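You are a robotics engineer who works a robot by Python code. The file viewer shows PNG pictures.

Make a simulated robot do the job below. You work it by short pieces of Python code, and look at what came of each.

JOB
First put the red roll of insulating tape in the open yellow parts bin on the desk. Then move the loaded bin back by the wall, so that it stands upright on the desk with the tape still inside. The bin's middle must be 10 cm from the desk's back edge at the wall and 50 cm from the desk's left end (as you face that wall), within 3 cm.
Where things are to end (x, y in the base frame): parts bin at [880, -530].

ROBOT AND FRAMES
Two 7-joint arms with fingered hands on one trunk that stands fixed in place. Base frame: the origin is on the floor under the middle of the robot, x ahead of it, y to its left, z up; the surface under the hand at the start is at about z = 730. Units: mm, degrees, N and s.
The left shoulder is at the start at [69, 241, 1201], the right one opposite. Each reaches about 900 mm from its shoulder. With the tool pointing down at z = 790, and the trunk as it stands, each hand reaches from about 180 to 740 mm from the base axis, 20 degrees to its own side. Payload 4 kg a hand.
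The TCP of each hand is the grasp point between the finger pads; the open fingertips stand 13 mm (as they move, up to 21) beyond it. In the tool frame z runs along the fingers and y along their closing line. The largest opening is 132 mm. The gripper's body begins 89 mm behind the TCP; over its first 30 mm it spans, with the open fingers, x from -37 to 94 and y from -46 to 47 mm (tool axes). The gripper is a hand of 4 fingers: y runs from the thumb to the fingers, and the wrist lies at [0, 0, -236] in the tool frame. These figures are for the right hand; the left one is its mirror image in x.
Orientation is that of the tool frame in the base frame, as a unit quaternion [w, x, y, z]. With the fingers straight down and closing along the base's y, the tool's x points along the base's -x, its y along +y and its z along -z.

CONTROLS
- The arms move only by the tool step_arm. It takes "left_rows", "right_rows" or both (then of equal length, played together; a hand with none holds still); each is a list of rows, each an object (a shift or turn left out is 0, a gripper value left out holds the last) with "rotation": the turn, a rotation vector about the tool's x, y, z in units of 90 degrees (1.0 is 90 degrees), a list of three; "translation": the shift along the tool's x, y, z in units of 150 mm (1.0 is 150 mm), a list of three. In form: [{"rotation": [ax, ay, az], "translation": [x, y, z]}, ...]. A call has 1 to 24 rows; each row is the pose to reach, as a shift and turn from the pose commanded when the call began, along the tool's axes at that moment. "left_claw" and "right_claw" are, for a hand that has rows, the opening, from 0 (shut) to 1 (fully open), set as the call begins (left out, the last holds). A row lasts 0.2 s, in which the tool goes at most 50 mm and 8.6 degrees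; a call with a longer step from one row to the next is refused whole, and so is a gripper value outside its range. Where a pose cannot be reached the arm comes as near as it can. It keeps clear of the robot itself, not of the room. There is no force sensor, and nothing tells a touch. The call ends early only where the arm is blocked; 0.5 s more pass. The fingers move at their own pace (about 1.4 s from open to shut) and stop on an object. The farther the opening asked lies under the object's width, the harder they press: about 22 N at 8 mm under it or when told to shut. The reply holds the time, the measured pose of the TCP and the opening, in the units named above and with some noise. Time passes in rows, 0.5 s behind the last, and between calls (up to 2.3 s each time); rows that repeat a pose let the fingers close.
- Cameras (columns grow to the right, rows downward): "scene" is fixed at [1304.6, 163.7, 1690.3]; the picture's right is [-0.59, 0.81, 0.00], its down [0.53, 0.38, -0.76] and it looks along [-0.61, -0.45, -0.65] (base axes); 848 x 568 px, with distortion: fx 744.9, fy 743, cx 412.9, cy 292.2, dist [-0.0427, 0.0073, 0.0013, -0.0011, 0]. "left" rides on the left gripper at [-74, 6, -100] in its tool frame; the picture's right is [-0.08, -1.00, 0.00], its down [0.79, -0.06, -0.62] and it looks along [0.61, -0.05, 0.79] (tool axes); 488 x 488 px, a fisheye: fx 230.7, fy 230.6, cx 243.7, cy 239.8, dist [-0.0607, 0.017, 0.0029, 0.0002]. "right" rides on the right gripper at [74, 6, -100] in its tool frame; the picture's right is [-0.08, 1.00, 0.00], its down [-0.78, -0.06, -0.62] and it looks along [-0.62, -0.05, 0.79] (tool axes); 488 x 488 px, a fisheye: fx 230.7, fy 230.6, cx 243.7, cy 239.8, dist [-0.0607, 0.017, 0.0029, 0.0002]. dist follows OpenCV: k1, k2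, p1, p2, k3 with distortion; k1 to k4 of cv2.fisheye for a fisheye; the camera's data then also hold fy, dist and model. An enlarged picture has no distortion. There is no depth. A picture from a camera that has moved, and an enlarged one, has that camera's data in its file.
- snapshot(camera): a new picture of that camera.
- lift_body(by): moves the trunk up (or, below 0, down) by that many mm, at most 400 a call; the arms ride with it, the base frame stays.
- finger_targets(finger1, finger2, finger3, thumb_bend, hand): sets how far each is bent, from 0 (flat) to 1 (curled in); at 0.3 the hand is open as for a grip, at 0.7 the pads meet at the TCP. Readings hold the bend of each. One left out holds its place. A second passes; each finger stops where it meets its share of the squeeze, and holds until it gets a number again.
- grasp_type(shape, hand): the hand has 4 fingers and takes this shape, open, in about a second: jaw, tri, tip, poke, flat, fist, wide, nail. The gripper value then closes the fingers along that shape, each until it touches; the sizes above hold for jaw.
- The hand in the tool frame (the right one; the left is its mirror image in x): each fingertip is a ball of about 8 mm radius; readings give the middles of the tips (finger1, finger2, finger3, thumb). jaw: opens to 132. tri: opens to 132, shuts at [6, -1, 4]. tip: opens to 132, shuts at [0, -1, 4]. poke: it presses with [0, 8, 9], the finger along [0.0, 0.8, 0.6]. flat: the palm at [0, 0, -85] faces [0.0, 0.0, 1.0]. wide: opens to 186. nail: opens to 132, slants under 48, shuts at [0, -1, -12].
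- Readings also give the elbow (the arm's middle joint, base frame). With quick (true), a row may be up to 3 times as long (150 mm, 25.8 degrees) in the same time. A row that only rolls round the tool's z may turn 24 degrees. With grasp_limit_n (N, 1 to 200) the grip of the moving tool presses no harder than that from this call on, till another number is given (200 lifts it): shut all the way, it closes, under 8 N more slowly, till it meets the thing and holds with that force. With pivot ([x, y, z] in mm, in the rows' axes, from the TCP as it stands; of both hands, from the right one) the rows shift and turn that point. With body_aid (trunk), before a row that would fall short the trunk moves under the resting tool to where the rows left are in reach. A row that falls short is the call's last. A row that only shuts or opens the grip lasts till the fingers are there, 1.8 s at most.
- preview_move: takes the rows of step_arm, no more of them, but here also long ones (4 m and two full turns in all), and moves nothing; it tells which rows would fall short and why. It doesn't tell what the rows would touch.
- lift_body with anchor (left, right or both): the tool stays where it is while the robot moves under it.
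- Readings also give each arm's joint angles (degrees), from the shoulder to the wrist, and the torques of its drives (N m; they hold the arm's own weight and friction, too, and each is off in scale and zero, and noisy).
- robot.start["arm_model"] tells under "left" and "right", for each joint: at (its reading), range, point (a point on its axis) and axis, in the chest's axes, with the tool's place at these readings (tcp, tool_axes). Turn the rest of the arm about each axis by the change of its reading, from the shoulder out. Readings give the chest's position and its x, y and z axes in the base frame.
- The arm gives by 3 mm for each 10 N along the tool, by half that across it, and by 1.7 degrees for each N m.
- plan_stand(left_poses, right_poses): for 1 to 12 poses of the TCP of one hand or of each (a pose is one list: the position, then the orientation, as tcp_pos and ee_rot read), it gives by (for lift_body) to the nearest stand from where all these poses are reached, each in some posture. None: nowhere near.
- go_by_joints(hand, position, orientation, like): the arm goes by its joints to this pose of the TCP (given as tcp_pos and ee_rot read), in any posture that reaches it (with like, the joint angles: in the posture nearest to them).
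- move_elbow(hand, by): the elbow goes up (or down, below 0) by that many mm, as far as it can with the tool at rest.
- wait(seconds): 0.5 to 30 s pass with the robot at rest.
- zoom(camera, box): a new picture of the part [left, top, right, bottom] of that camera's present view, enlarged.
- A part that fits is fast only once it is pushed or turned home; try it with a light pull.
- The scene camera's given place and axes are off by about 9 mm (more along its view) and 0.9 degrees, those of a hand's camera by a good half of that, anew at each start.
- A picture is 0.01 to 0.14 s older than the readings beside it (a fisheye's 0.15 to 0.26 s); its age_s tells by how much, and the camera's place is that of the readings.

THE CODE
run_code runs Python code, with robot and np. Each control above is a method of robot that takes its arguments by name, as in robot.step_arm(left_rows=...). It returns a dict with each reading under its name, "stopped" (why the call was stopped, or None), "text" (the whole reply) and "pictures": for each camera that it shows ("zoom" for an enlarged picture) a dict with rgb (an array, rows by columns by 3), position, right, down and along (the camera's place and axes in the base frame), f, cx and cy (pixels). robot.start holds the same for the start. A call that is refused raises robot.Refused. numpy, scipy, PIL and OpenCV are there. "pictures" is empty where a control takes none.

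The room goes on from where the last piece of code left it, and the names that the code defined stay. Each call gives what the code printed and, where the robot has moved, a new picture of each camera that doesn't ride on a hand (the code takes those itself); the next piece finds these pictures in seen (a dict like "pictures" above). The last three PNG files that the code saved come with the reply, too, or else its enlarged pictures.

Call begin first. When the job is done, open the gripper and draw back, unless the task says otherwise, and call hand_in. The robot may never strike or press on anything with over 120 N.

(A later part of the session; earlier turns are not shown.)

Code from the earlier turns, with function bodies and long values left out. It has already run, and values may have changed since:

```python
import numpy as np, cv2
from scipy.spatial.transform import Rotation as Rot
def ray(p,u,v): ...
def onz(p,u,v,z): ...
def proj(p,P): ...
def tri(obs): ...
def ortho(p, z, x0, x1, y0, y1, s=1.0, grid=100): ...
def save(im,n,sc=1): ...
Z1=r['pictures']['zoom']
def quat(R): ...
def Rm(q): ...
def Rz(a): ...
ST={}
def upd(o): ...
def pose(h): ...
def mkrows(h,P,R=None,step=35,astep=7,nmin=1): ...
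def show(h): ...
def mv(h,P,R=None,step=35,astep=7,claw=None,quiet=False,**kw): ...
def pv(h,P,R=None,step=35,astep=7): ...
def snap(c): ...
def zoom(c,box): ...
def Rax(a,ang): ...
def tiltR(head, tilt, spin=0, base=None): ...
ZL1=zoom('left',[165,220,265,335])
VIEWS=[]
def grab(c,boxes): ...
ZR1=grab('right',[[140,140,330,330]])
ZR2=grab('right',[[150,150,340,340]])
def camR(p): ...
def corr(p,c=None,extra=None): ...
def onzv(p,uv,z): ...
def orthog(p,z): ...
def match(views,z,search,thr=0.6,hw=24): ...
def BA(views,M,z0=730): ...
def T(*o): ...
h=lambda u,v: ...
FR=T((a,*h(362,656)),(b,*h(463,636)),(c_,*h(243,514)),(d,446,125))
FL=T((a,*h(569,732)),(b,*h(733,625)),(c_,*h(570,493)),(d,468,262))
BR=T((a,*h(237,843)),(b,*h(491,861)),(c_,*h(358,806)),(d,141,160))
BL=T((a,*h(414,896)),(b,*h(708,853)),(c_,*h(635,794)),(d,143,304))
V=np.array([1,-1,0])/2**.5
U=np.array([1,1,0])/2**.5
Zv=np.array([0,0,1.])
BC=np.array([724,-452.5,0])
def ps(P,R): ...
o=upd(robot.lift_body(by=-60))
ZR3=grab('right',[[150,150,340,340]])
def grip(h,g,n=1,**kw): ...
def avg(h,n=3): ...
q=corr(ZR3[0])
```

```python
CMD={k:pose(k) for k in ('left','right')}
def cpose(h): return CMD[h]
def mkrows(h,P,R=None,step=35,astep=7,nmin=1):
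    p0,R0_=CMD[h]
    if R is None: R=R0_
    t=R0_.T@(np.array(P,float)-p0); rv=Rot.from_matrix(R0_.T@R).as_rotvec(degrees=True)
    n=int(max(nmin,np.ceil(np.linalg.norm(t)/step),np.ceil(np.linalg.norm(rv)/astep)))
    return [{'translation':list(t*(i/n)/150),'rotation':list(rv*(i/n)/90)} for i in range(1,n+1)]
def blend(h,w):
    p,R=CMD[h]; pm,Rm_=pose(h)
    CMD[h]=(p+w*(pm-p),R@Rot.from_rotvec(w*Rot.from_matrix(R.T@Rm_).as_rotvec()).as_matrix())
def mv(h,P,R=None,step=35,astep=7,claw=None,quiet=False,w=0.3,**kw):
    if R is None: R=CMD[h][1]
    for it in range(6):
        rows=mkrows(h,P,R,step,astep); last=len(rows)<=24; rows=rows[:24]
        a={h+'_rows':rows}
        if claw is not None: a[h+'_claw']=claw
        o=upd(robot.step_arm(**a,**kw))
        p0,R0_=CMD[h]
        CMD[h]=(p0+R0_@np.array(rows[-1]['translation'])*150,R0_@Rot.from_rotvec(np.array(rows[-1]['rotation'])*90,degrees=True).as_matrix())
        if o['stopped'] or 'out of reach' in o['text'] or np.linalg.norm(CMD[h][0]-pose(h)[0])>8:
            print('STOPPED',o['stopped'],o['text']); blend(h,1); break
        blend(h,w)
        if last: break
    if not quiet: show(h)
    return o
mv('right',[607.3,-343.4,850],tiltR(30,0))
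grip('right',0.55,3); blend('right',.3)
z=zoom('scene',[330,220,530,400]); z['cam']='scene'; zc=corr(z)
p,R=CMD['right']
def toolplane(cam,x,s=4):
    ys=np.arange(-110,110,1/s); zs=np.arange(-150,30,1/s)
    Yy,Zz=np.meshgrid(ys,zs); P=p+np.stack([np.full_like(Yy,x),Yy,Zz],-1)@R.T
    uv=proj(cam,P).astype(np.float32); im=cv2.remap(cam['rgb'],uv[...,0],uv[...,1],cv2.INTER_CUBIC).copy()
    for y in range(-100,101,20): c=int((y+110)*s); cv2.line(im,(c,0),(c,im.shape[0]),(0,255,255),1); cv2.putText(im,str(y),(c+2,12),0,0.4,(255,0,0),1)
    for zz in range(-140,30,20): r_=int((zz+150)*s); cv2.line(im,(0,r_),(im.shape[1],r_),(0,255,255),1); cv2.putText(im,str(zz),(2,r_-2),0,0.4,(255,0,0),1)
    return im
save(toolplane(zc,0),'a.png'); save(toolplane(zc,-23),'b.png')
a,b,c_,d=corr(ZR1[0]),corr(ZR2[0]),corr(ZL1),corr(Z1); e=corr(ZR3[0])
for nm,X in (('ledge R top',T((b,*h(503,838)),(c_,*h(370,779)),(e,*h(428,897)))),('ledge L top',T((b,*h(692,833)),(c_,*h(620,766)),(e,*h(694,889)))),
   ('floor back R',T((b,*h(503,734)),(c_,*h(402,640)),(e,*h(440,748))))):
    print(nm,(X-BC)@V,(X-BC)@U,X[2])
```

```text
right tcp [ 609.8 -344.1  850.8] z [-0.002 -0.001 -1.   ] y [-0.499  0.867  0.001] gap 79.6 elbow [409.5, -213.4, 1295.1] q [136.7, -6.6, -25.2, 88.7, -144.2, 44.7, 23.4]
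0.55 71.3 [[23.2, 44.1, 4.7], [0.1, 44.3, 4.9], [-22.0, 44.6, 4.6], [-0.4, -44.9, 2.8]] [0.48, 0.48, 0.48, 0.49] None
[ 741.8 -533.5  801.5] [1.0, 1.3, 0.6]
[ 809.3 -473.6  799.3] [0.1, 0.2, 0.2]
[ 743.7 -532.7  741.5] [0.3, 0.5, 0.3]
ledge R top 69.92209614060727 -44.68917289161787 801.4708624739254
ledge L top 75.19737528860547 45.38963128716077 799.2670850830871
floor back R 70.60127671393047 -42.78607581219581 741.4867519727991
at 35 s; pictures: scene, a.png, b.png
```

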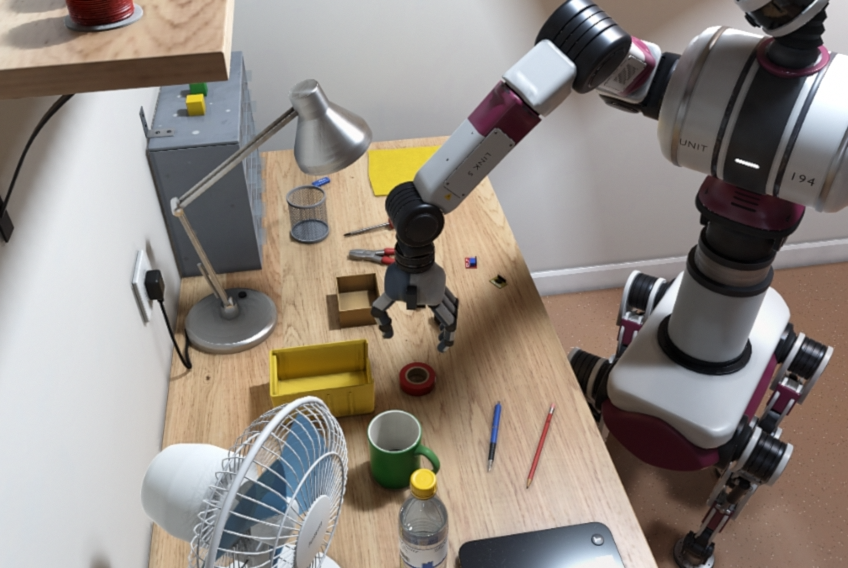

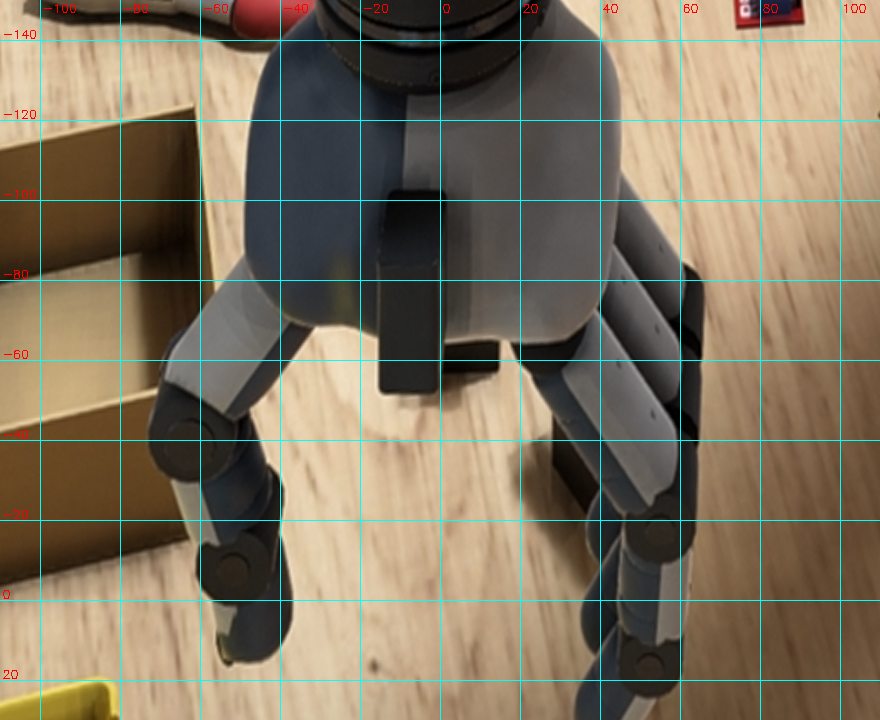

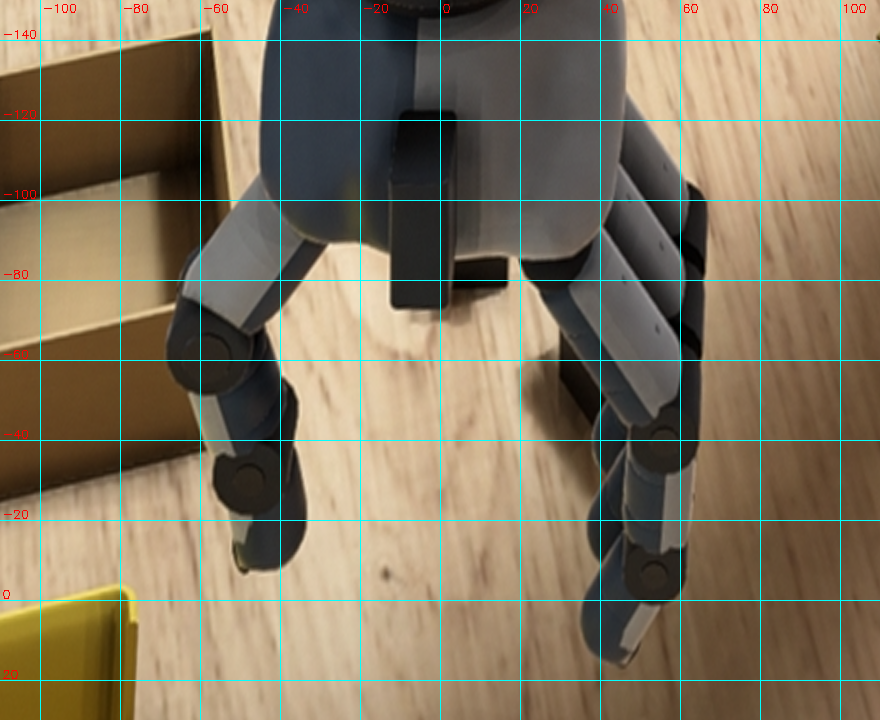

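```python
TAPE=np.array([607.1,-343.2,0])
mv('right',TAPE+850*Zv,tiltR(-45,0),claw=0.72)
mv('right',TAPE+775*Zv,tiltR(-45,0),step=20)
upd(robot.wait(seconds=0.5))
z=grab('right',[[130,100,370,340]])[0]; q=corr(z); save(z['rgb'],'a.png',2)
print(proj(q,TAPE+750.9*Zv)*2, CMD['right'][0],ST['right_fingertips'])
z=zoom('scene',[330,270,530,430]); save(z['rgb'],'b.png')
```

```text
right tcp [ 605.9 -343.4  852.5] z [-0.001  0.003 -1.   ] y [0.709 0.705 0.001] gap 92.0 elbow [411.4, -176.3, 1274.9] q [132.8, -13.8, -35.0, 89.8, -129.3, 50.4, 88.8]
right tcp [ 606.4 -343.1  775.6] z [-0.     0.004 -1.   ] y [0.707 0.707 0.003] gap 92.0 elbow [433.0, -187.3, 1227.9] q [123.8, -11.9, -33.0, 86.4, -124.7, 44.2, 86.7]
[464.9624231  498.82310656] [ 606.89 -343.17  775.18] [[22.8, 55.1, 5.0], [-0.1, 55.9, 5.3], [-22.4, 54.7, 4.7], [-0.9, -57.0, 2.8]]
at 41 s; pictures: scene, a.png, b.png
```

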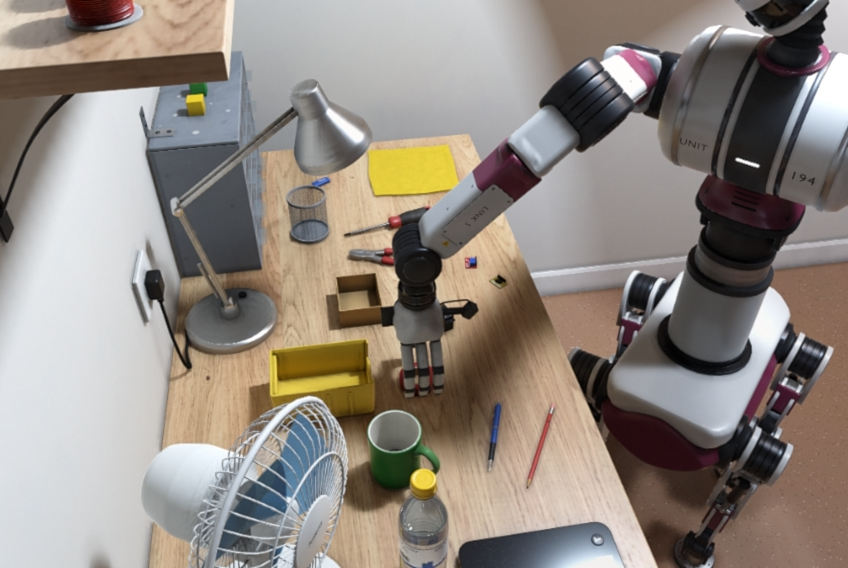

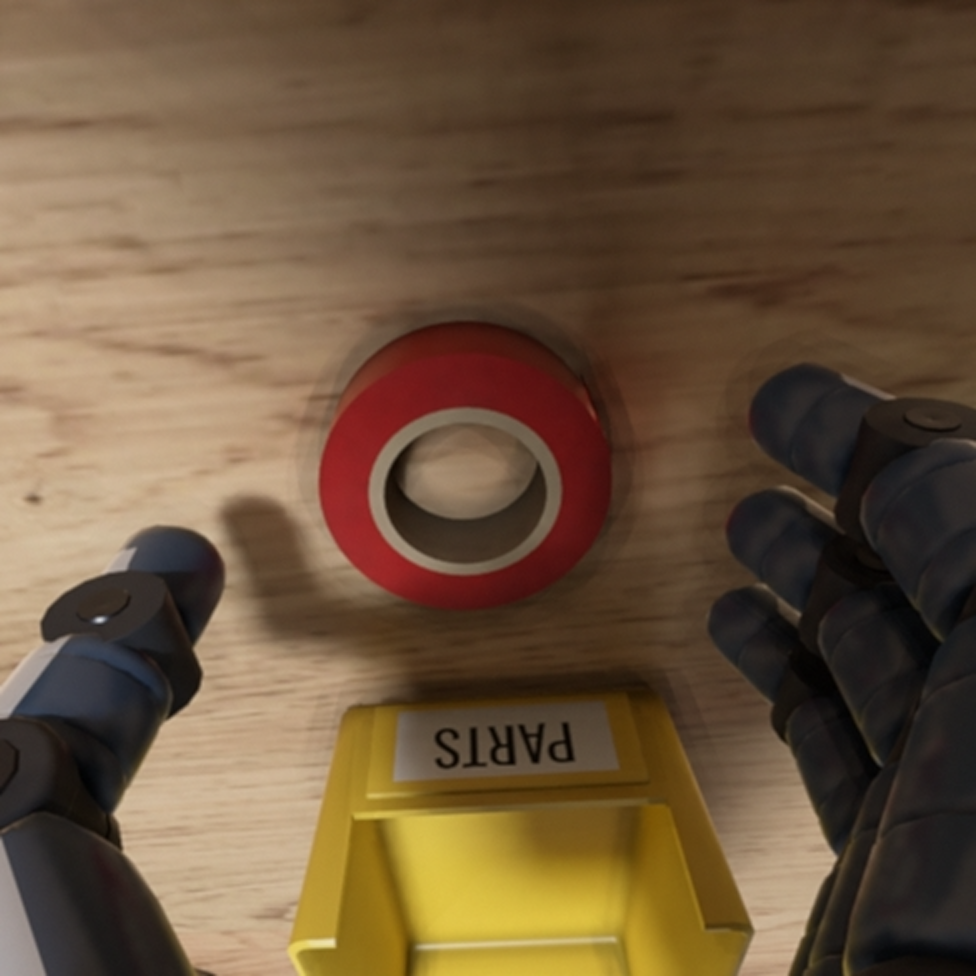

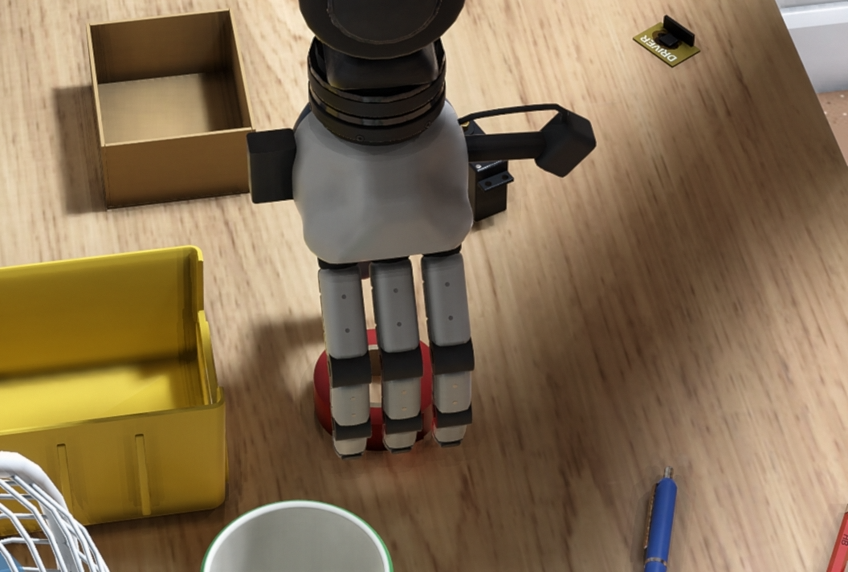

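```python
TAPE2=onz(q,*h(466,491),750.9); print(TAPE2)
GP=np.array([(TAPE2[0]+TAPE[0])/2,(TAPE2[1]+TAPE[1])/2,748.0])
mv('right',GP,tiltR(-45,0),step=10)
print(ST['right_joint torques'])
grip('right',0.0,6,grasp_limit_n=12); show('right')
z=zoom('right',[130,100,370,340]); save(z['rgb'],'a.png',2)
```

```text
[ 605.84410134 -341.58536385  750.9       ]
right tcp [ 606.3 -342.   747.8] z [-0.     0.004 -1.   ] y [0.707 0.707 0.003] gap 92.0 elbow [439.9, -191.5, 1207.8] q [121.6, -10.7, -31.6, 84.9, -124.5, 41.8, 86.7]
[18.04, 0.45, -2.33, -3.16, 0.06, 0.06, 0.05]
0.0 50.0 [[22.8, 23.1, 4.7], [0.1, 33.8, 5.6], [-22.8, 25.5, 4.7], [-0.5, -40.6, 3.2]] [0.61, 0.55, 0.59, 0.51] None
right tcp [ 606.3 -341.9  747.5] z [-0.     0.004 -1.   ] y [0.707 0.707 0.003] gap 50.0 elbow [439.9, -191.5, 1207.8] q [121.6, -10.7, -31.6, 85.0, -124.4, 41.8, 86.7]
at 46 s; pictures: scene, a.png
```

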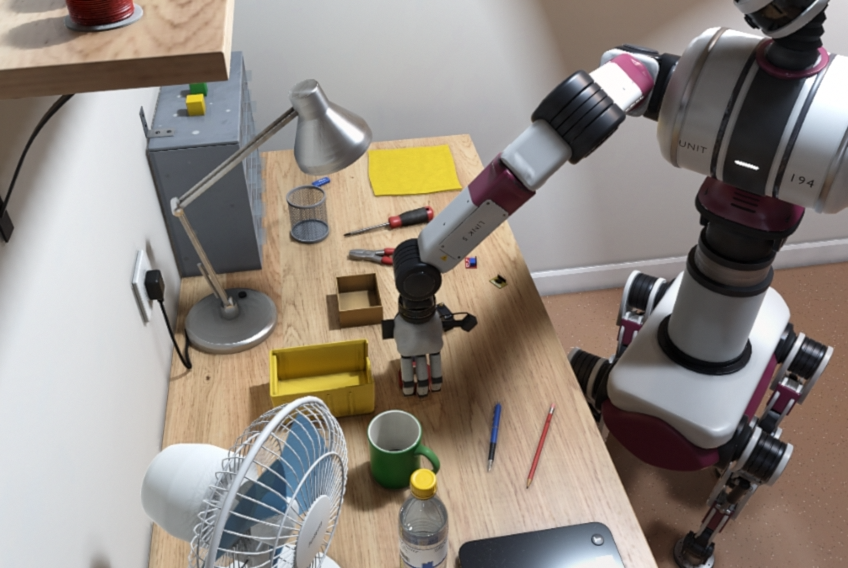

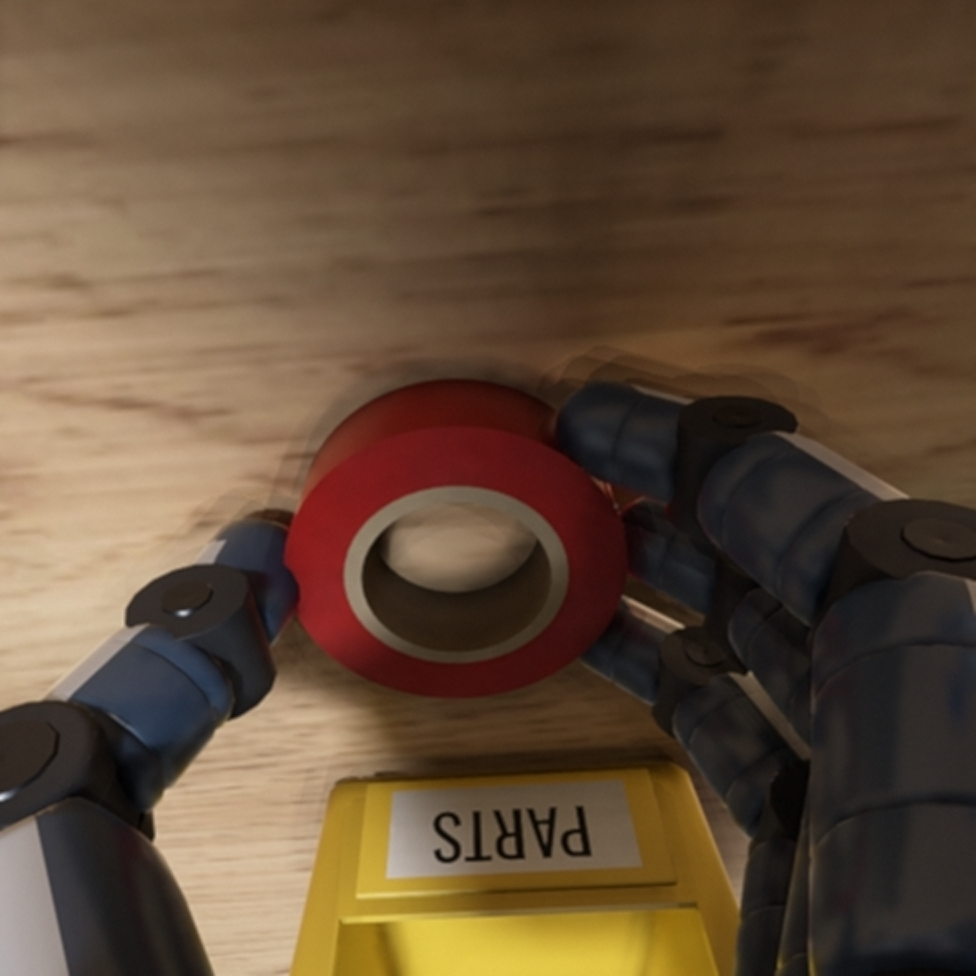

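```python
mv('right',GP+25*Zv,step=8)
mv('right',GP+100*Zv,step=20)
print(ST['right_fingertips'])
z=zoom('right',[130,100,370,340]); save(z['rgb'],'a.png',1.5)
mv('right',GP+100*Zv,tiltR(45,0),astep=8)
print(ST['right_fingertips'])
DROP=BC-9*V
pv('right',DROP+848*Zv,tiltR(45,0),step=15)
print(ps(DROP+752*Zv,tiltR(45,0)))
```

```text
right tcp [ 607.8 -343.5  771.9] z [-0.     0.004 -1.   ] y [0.707 0.707 0.003] gap 50.0 elbow [435.4, -188.6, 1223.4] q [124.4, -11.6, -32.7, 86.6, -124.9, 43.8, 86.6]
right tcp [ 608.  -343.1  846.8] z [-0.     0.004 -1.   ] y [0.707 0.707 0.003] gap 50.0 elbow [412.0, -175.9, 1274.1] q [131.3, -13.9, -35.2, 88.8, -128.6, 50.4, 88.9]
[[22.8, 23.1, 4.7], [0.1, 33.8, 5.6], [-22.8, 25.5, 4.7], [-0.5, -40.6, 3.2]]
right tcp [ 606.6 -342.1  847. ] z [-0.004 -0.002 -1.   ] y [-0.707  0.707  0.002] gap 23.5 elbow [407.2, -215.7, 1296.6] q [136.2, -6.3, -24.5, 89.2, -144.6, 43.8, 8.5]
[[23.4, 12.7, 5.5], [0.1, 22.3, 5.2], [-23.5, 12.0, 4.8], [0.6, -25.5, 3.2]]
every row is in reach
right fingertips at the last pose, as now bent (base frame): [[693.0, -454.0, 843.0], [702.0, -430.0, 843.0], [725.0, -421.0, 843.0], [735.0, -464.0, 845.0]]
by: -100.0
at 51 s; pictures: scene, a.png
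```

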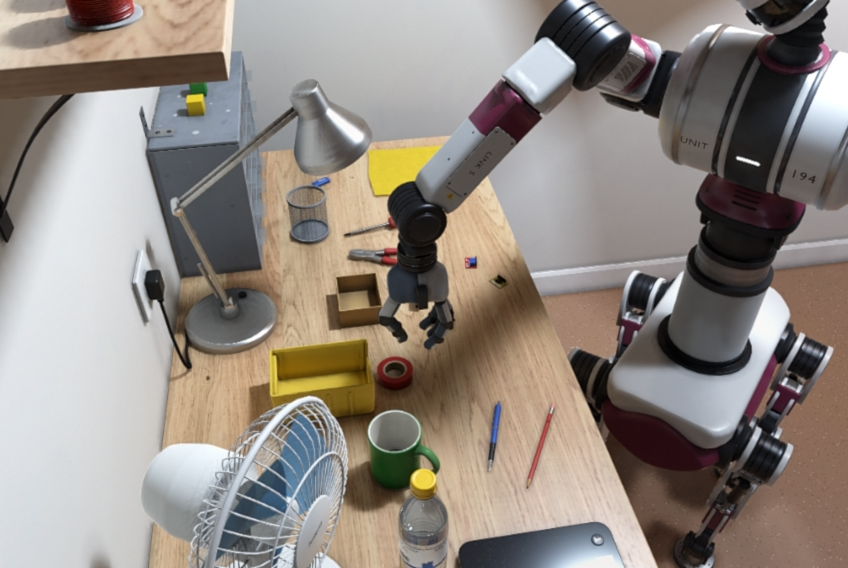

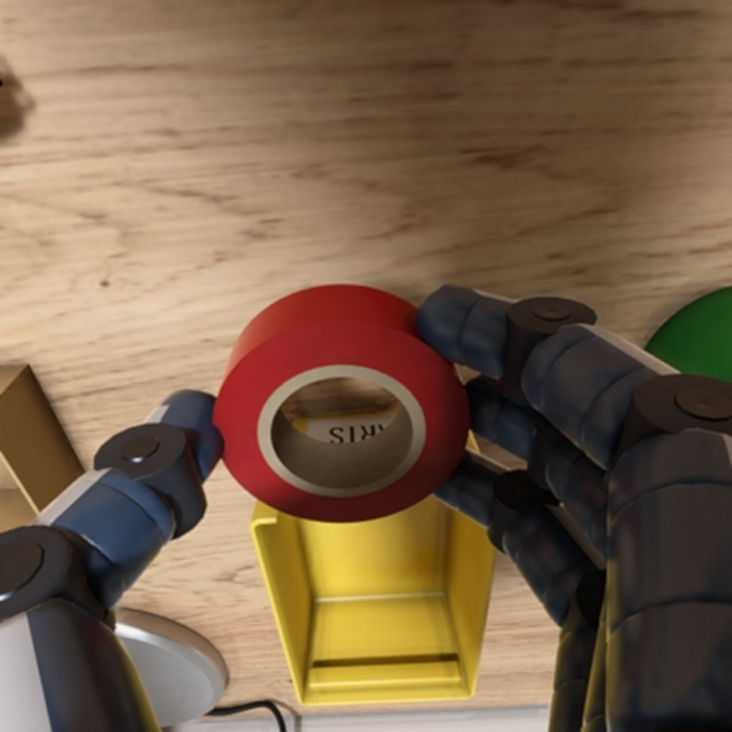

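```python
mv('right',[607,-343,850],tiltR(-45,0),claw=0.8)
upd(robot.wait(seconds=0.5))
z=grab('right',[[130,100,370,340]])[0]; q=corr(z); save(z['rgb'],'a.png',2)
zs=zoom('scene',[240,300,480,480]); zs['cam']='scene'; save(zs['rgb'],'b.png')
print([ (proj(q,X)*2).round() for X in (FR,FL,BR,BL)])
print([ (proj(corr(zs),X)).round() for X in (FR,FL,BR,BL)])
```

```text
right tcp [ 606.2 -342.3  848.1] z [ 0.001 -0.003 -1.   ] y [ 0.707  0.707 -0.001] gap 102.5 elbow [410.5, -173.7, 1272.9] q [130.2, -14.3, -35.7, 88.4, -128.0, 50.4, 88.9]
[array([337., 698.]), array([668., 679.]), array([402., 935.]), array([626., 927.])]
[array([443., 123.]), array([467., 262.]), array([141., 159.]), array([143., 304.])]
at 56 s; pictures: scene, a.png, b.png
```

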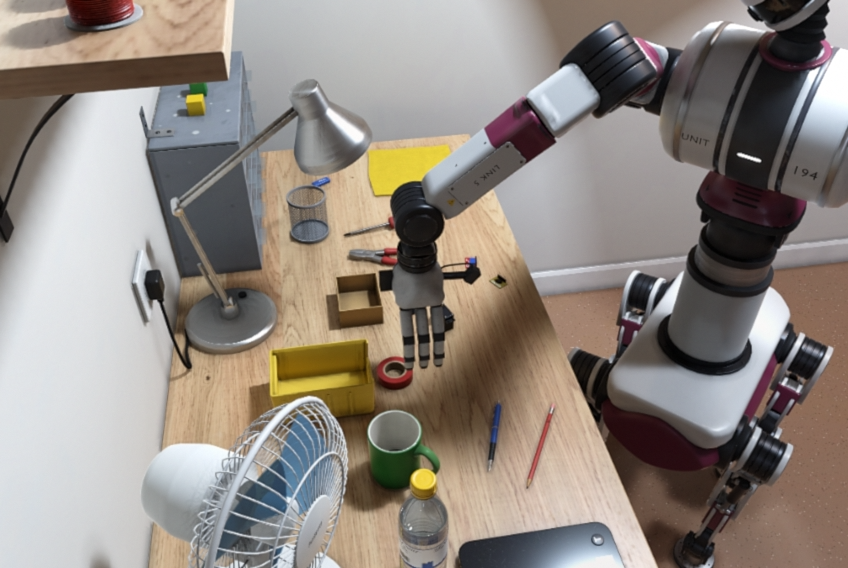

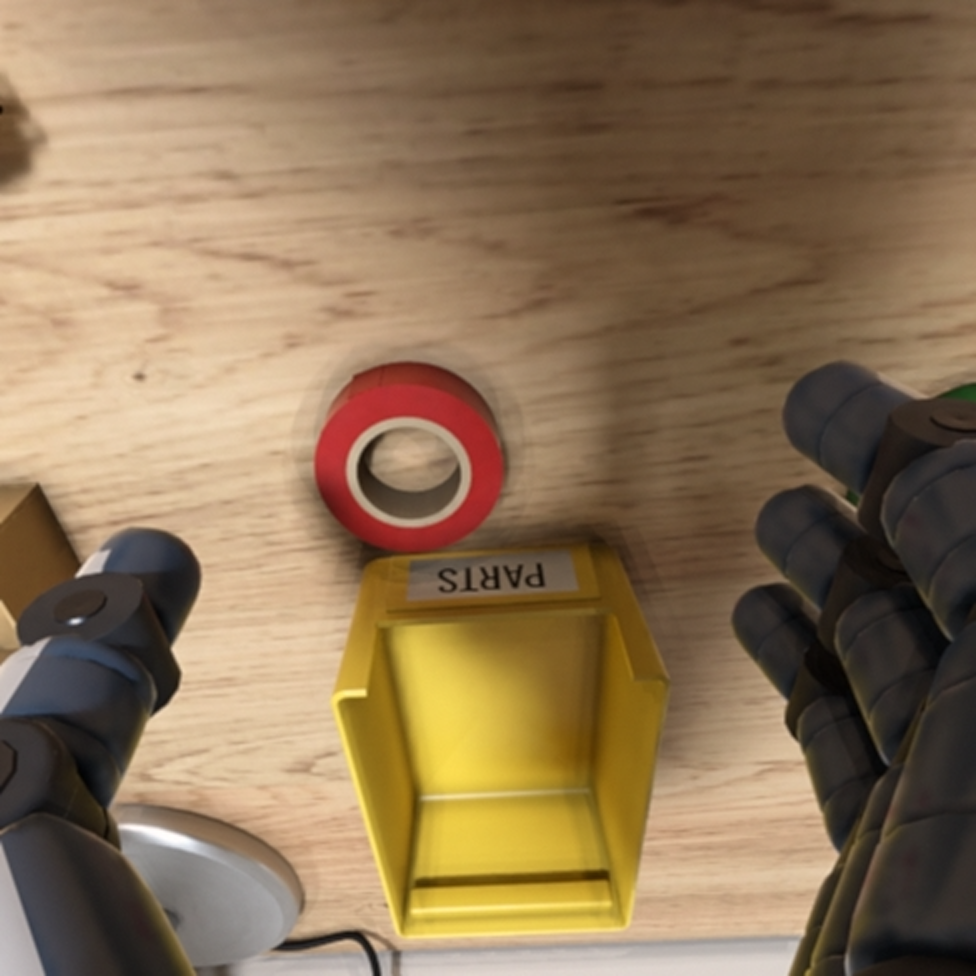

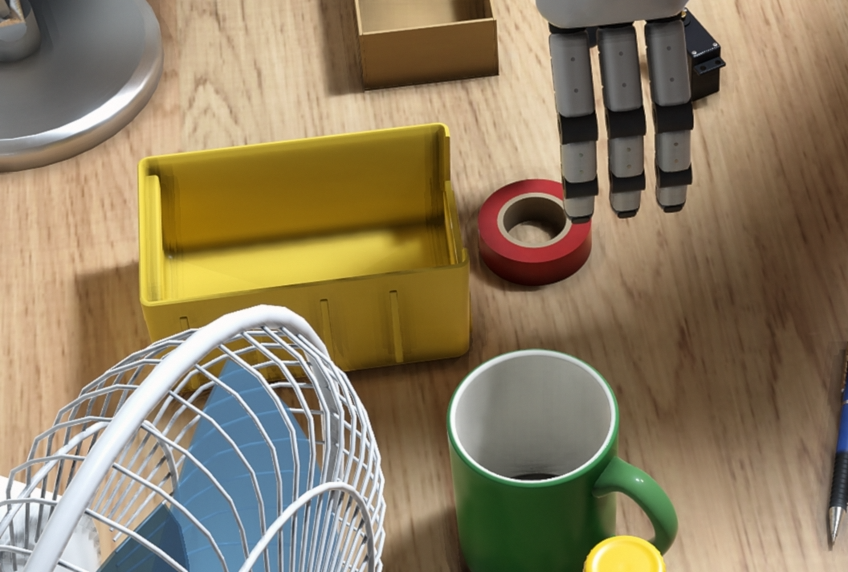

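```python
TP2=T((q,*h(408.5,472)),(corr(zs),534,219))
print(onz(q,*h(408.5,472),750.9),onz(corr(zs),534,219,750.9),(TP2-BC)@V,(TP2-BC)@U)
TAPE=np.array([TP2[0],TP2[1],0])
mv('right',TAPE+850*Zv,tiltR(-45,0),claw=0.68)
mv('right',TAPE+790*Zv,tiltR(-45,0),step=15)
upd(robot.wait(seconds=0.5))
z=grab('right',[[130,100,370,340]])[0]; q=corr(z); save(z['rgb'],'a.png',2)
print(proj(q,TAPE+750.9*Zv)*2, CMD['right'][0],ST['right_fingertips'])
z=zoom('scene',[310,290,480,430]); save(z['rgb'],'b.png')
```

```text
[ 617.2 -383.2  749.2] [0.8, 0.8]
[ 616.44031074 -381.46034935  750.9       ] [ 618.25765638 -383.06664442  750.9       ] -124.56796983716883 -26.517141829244117
right tcp [ 617.6 -384.3  850.2] z [ 0.002 -0.001 -1.   ] y [0.707 0.707 0.001] gap 92.1 elbow [422.4, -204.5, 1263.4] q [127.8, -9.5, -38.6, 82.9, -129.4, 53.0, 87.4]
right tcp [ 616.  -383.9  791. ] z [ 0.    -0.004 -1.   ] y [ 0.707  0.707 -0.003] gap 88.6 elbow [438.9, -215.2, 1226.6] q [122.4, -7.5, -35.9, 81.1, -127.5, 47.5, 86.6]
[464.69377417 459.18756813] [ 616.8166851  -383.38731623  790.3       ] [[22.5, 52.0, 4.9], [-0.5, 52.7, 5.4], [-23.3, 52.0, 4.9], [-0.2, -55.7, 4.0]]
at 59 s; pictures: scene, a.png, b.png
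```

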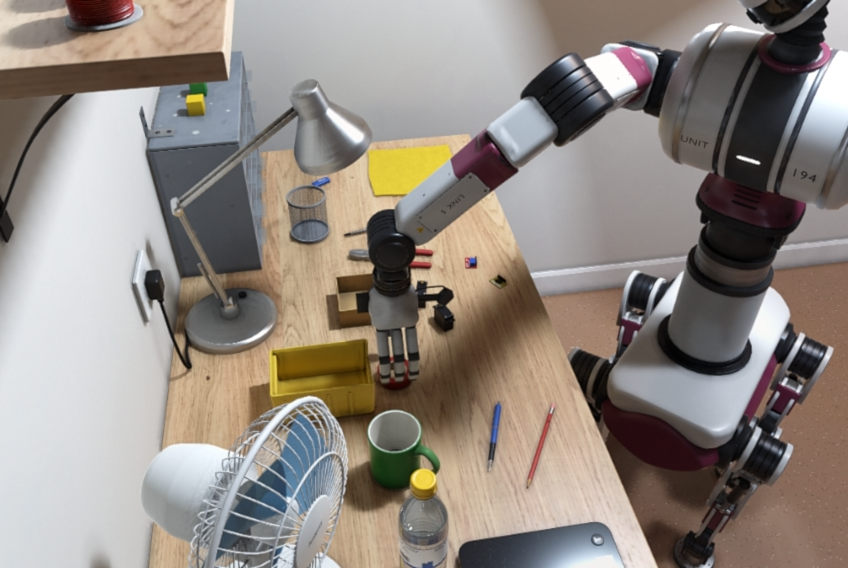

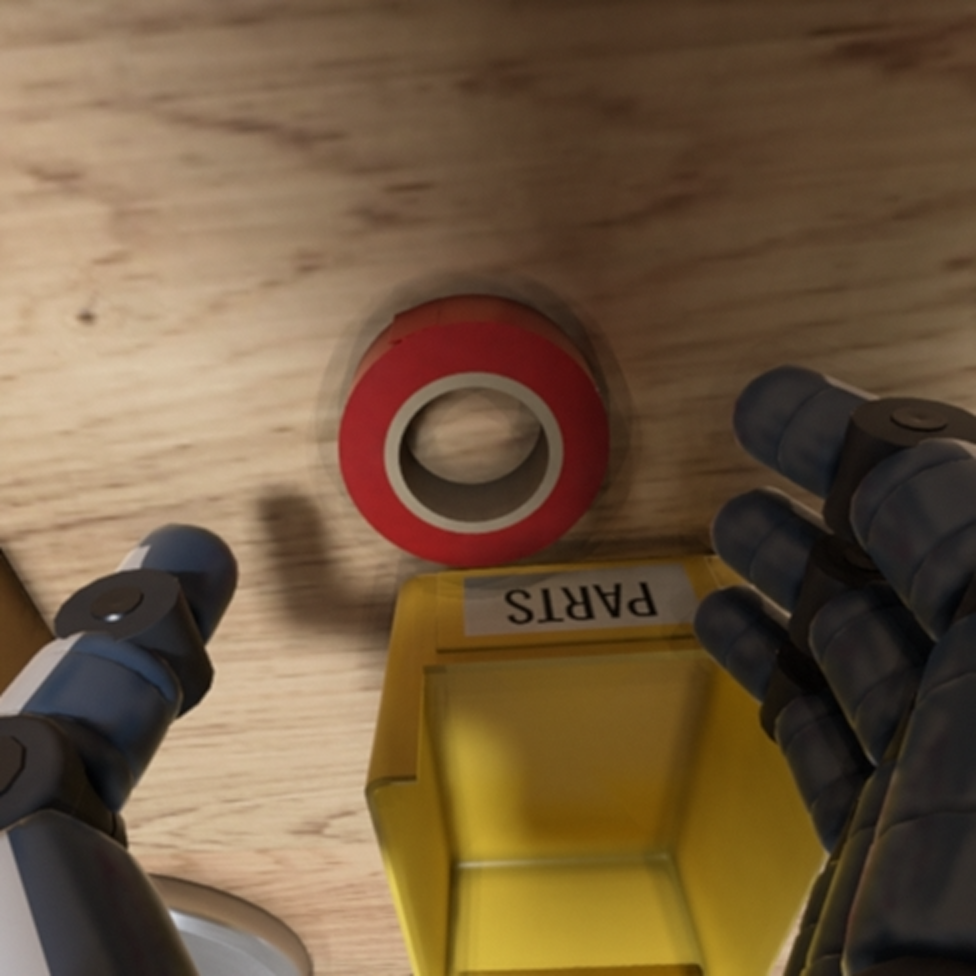

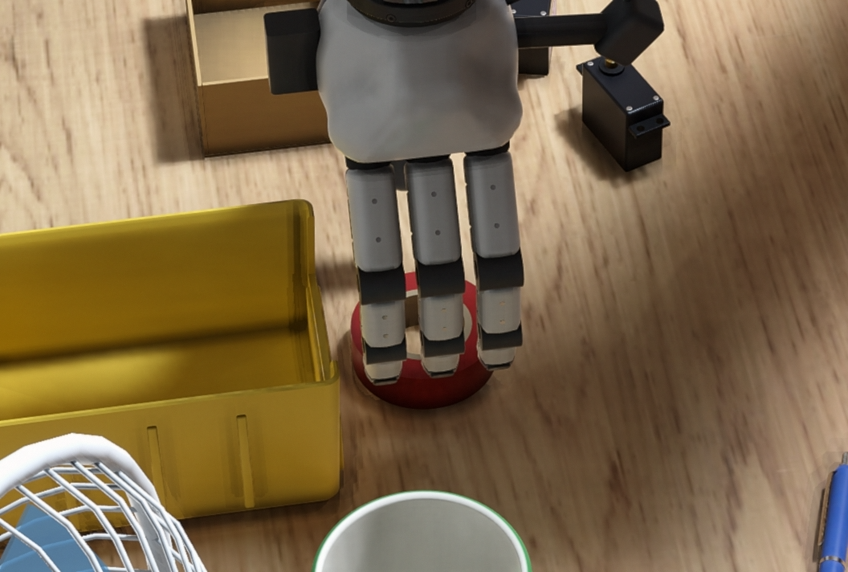

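```python
TP3=T((q,*h(474,452)),(corr(VIEWS[-2]),*h(408.5,472)),(corr(zs),534,219))
TAPE=onz(q,*h(474,452),749.5); print(TAPE); TAPE[2]=0
mv('right',TAPE+752*Zv,tiltR(-45,0),step=10)
for zz in (749,747,745.5,744):
    mv('right',TAPE+zz*Zv,tiltR(-45,0),quiet=True,w=0)
    print(zz,ST['right_tcp_pos'],ST['right_joint torques'],ST['right_fingertips'])
z=zoom('right',[130,100,370,340]); save(z['rgb'],'a.png',2)
```

```text
[ 617.5 -382.2  749.7] [1.3, 0.7, 1.4]
[ 617.92511798 -380.92070277  749.5       ]
right tcp [ 618.9 -380.8  752. ] z [-0.002 -0.004 -1.   ] y [ 0.706  0.708 -0.004] gap 88.6 elbow [443.4, -216.2, 1198.8] q [117.6, -6.7, -35.0, 78.2, -125.6, 45.3, 86.5]
749 [618.5, -381.8, 749.0] [19.29, -0.32, -2.85, -3.55, -0.02, 0.14, 0.08] [[22.5, 52.0, 4.9], [-0.5, 52.7, 5.4], [-23.3, 52.0, 4.9], [-0.2, -55.7, 4.0]]
747 [617.4, -382.6, 745.8] [19.56, -0.12, -3.25, -3.25, 0.01, 0.08, 0.08] [[22.5, 52.0, 4.9], [-0.5, 52.7, 5.4], [-23.3, 52.0, 4.9], [-0.2, -55.7, 4.0]]
745.5 [616.6, -381.9, 746.3] [19.08, -0.11, -3.5, -3.36, 0.02, 0.13, 0.13] [[22.5, 52.0, 4.9], [-0.5, 52.7, 5.4], [-23.3, 52.0, 4.9], [-0.2, -55.7, 4.0]]
744 [617.5, -382.4, 744.1] [18.65, 0.17, -3.52, -3.39, 0.03, 0.05, 0.08] [[22.5, 52.0, 4.9], [-0.5, 52.7, 5.4], [-23.3, 52.0, 4.9], [-0.2, -55.7, 4.0]]
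at 62 s; pictures: scene, a.png
```

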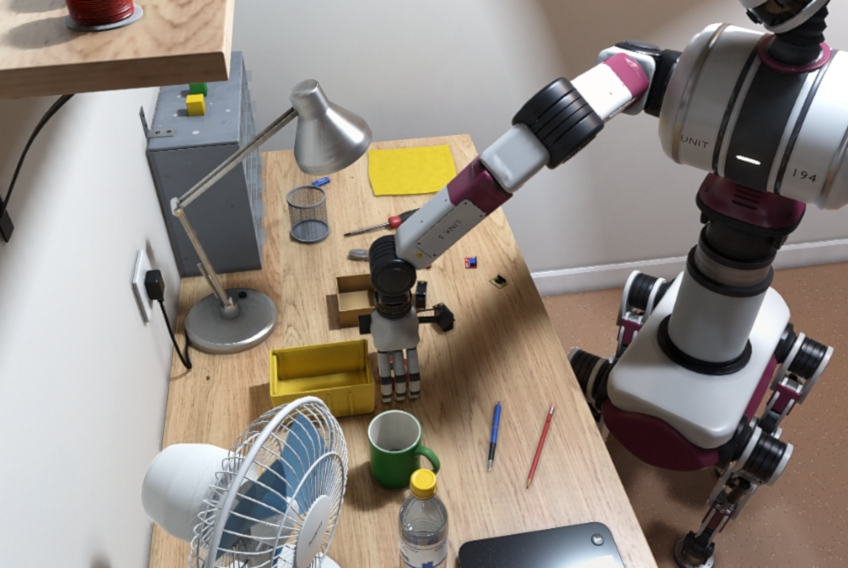

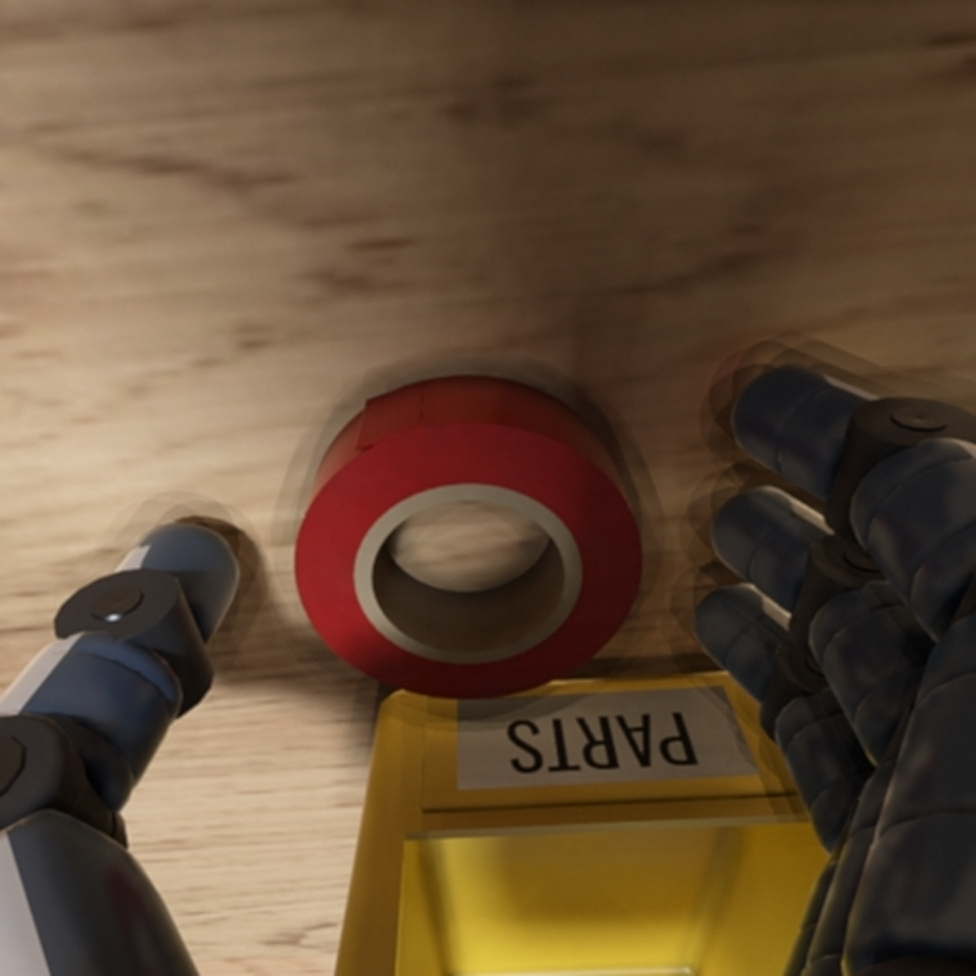

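```python
for zz in (743,742,741):
    mv('right',TAPE+zz*Zv,tiltR(-45,0),quiet=True,w=0)
    tq=ST['right_joint torques']
    print(zz,ST['right_tcp_pos'],tq,ST['right_fingertips'])
    if tq[0]<17.6: break
```

```text
743 [617.9, -380.3, 743.6] [17.63, 0.08, -2.36, -2.71, -0.04, 0.07, 0.11] [[23.0, 53.3, 5.4], [-0.5, 52.7, 5.4], [-23.1, 52.4, 4.9], [-0.2, -55.7, 4.0]]
742 [617.7, -380.5, 743.4] [16.61, -0.27, -2.29, -3.02, 0.06, -0.09, 0.14] [[23.0, 53.3, 5.4], [-0.5, 52.7, 5.4], [-23.1, 52.4, 4.9], [0.0, -54.9, 4.3]]
at 63 s; pictures: scene
```

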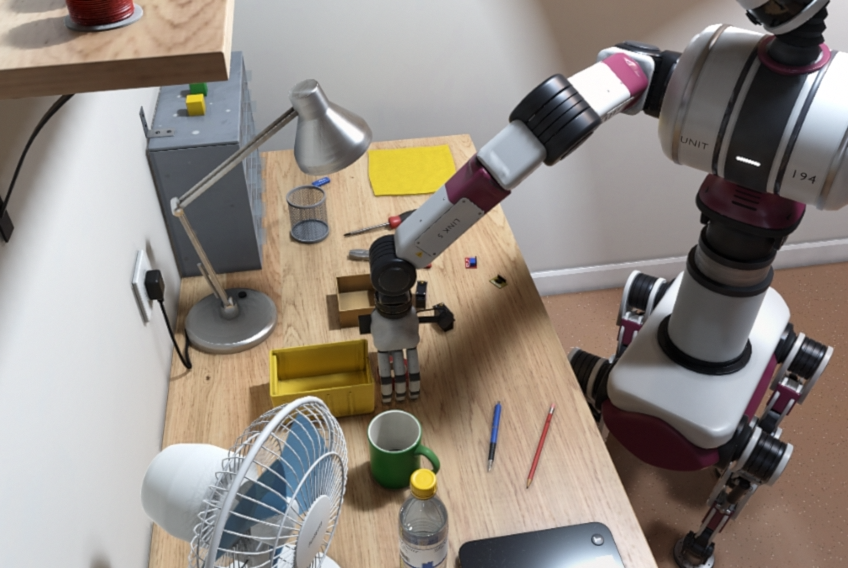

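```python
mv('right',TAPE+744.5*Zv,tiltR(-45,0),quiet=True,w=0)
grip('right',0.0,6,grasp_limit_n=15); show('right')
z1=zoom('right',[170,170,320,320])
mv('right',TAPE+754*Zv,step=5)
z2=zoom('right',[170,170,320,320]); print(ST['right_fingertips'])
mv('right',TAPE-45*V+754*Zv,step=12)
upd(robot.wait(seconds=5)); print(ST['right_fingertips'])
z3=zoom('right',[170,170,320,320])
save(np.hstack([z1['rgb'],z2['rgb'],z3['rgb']]),'a.png')
```

```text
0.0 50.6 [[23.2, 23.1, 5.3], [-0.2, 33.2, 4.8], [-23.0, 27.3, 5.1], [-0.2, -40.7, 2.4]] [0.61, 0.55, 0.59, 0.51] None
right tcp [ 617.6 -380.4  744.6] z [ 0.004 -0.002 -1.   ] y [0.707 0.707 0.002] gap 50.6 elbow [446.0, -223.7, 1196.8] q [117.9, -5.8, -33.4, 78.4, -126.9, 43.7, 86.8]
right tcp [ 618.3 -380.4  753.8] z [ 0.001 -0.003 -1.   ] y [ 0.706  0.708 -0.001] gap 50.3 elbow [442.1, -220.1, 1202.4] q [118.9, -6.3, -33.9, 78.9, -127.0, 44.4, 86.9]
[[23.0, 21.4, 5.3], [-0.2, 33.2, 4.8], [-23.0, 27.3, 5.1], [-0.2, -40.7, 2.4]]
right tcp [ 585.8 -347.9  753.5] z [ 0.001 -0.003 -1.   ] y [ 0.707  0.707 -0.001] gap 50.3 elbow [432.6, -194.9, 1227.6] q [123.1, -10.2, -30.4, 90.0, -123.2, 38.9, 82.9]
[[23.0, 21.4, 5.3], [-0.2, 33.2, 4.8], [-23.0, 27.3, 5.1], [-0.2, -40.7, 2.4]]
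at 74 s; pictures: scene, a.png
```

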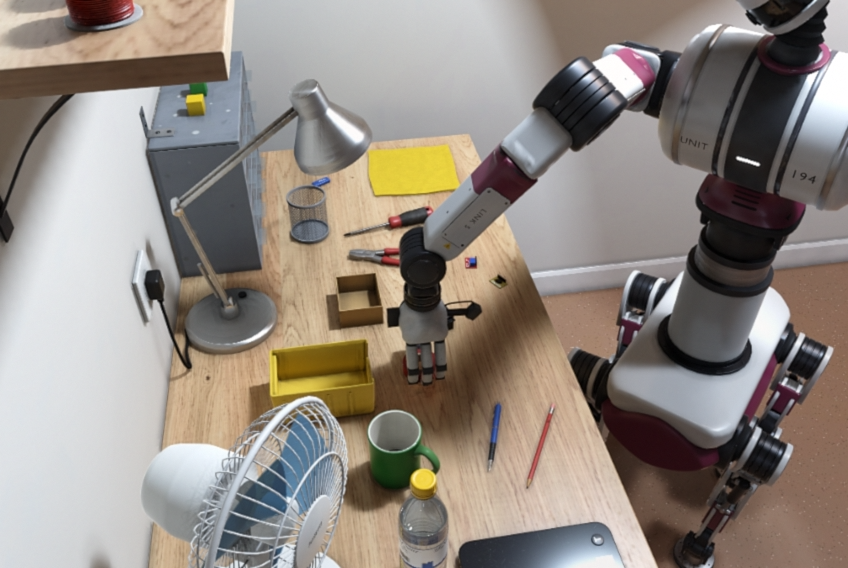

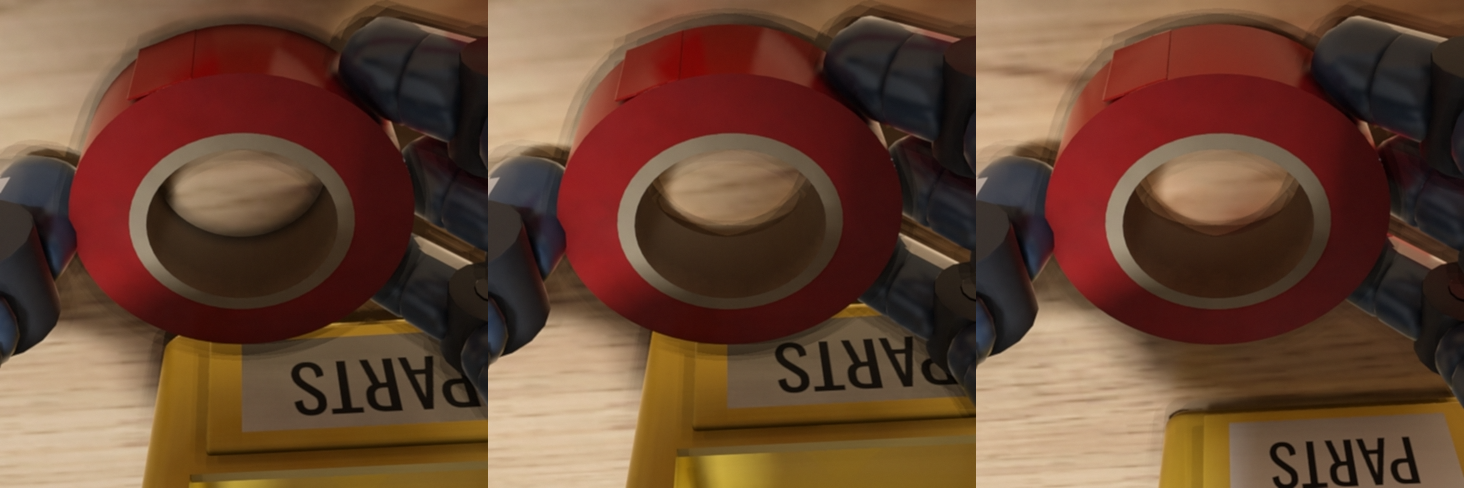

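```python
Pn=TAPE-45*V+754*Zv
mv('right',Pn,tiltR(0,0),astep=4); print(ST['right_fingertips'])
z1=zoom('right',[170,170,320,320])
mv('right',Pn,tiltR(45,0),astep=4); print(ST['right_fingertips'])
upd(robot.wait(seconds=2))
z2=zoom('right',[170,170,320,320])
save(np.hstack([z3['rgb'],z1['rgb'],z2['rgb']]),'a.png')
zs=zoom('scene',[340,300,500,430]); save(zs['rgb'],'b.png')
```

```text
right tcp [ 585.8 -348.9  754.5] z [-0.002  0.002 -1.   ] y [0.    1.    0.002] gap 50.4 elbow [432.5, -226.3, 1240.2] q [125.2, -4.6, -23.6, 89.1, -135.2, 34.5, 45.2]
[[23.0, 21.4, 5.3], [-0.2, 33.2, 4.8], [-22.9, 25.8, 5.3], [-0.2, -40.7, 2.4]]
right tcp [ 586.1 -349.1  754.8] z [-0.001  0.002 -1.   ] y [-0.706  0.708  0.002] gap 50.4 elbow [430.2, -236.6, 1243.4] q [126.1, -2.9, -21.6, 89.3, -139.1, 33.1, 2.6]
[[23.0, 21.4, 5.3], [-0.2, 33.2, 4.8], [-22.9, 25.8, 5.3], [-0.2, -40.7, 2.4]]
at 81 s; pictures: scene, a.png, b.png
```

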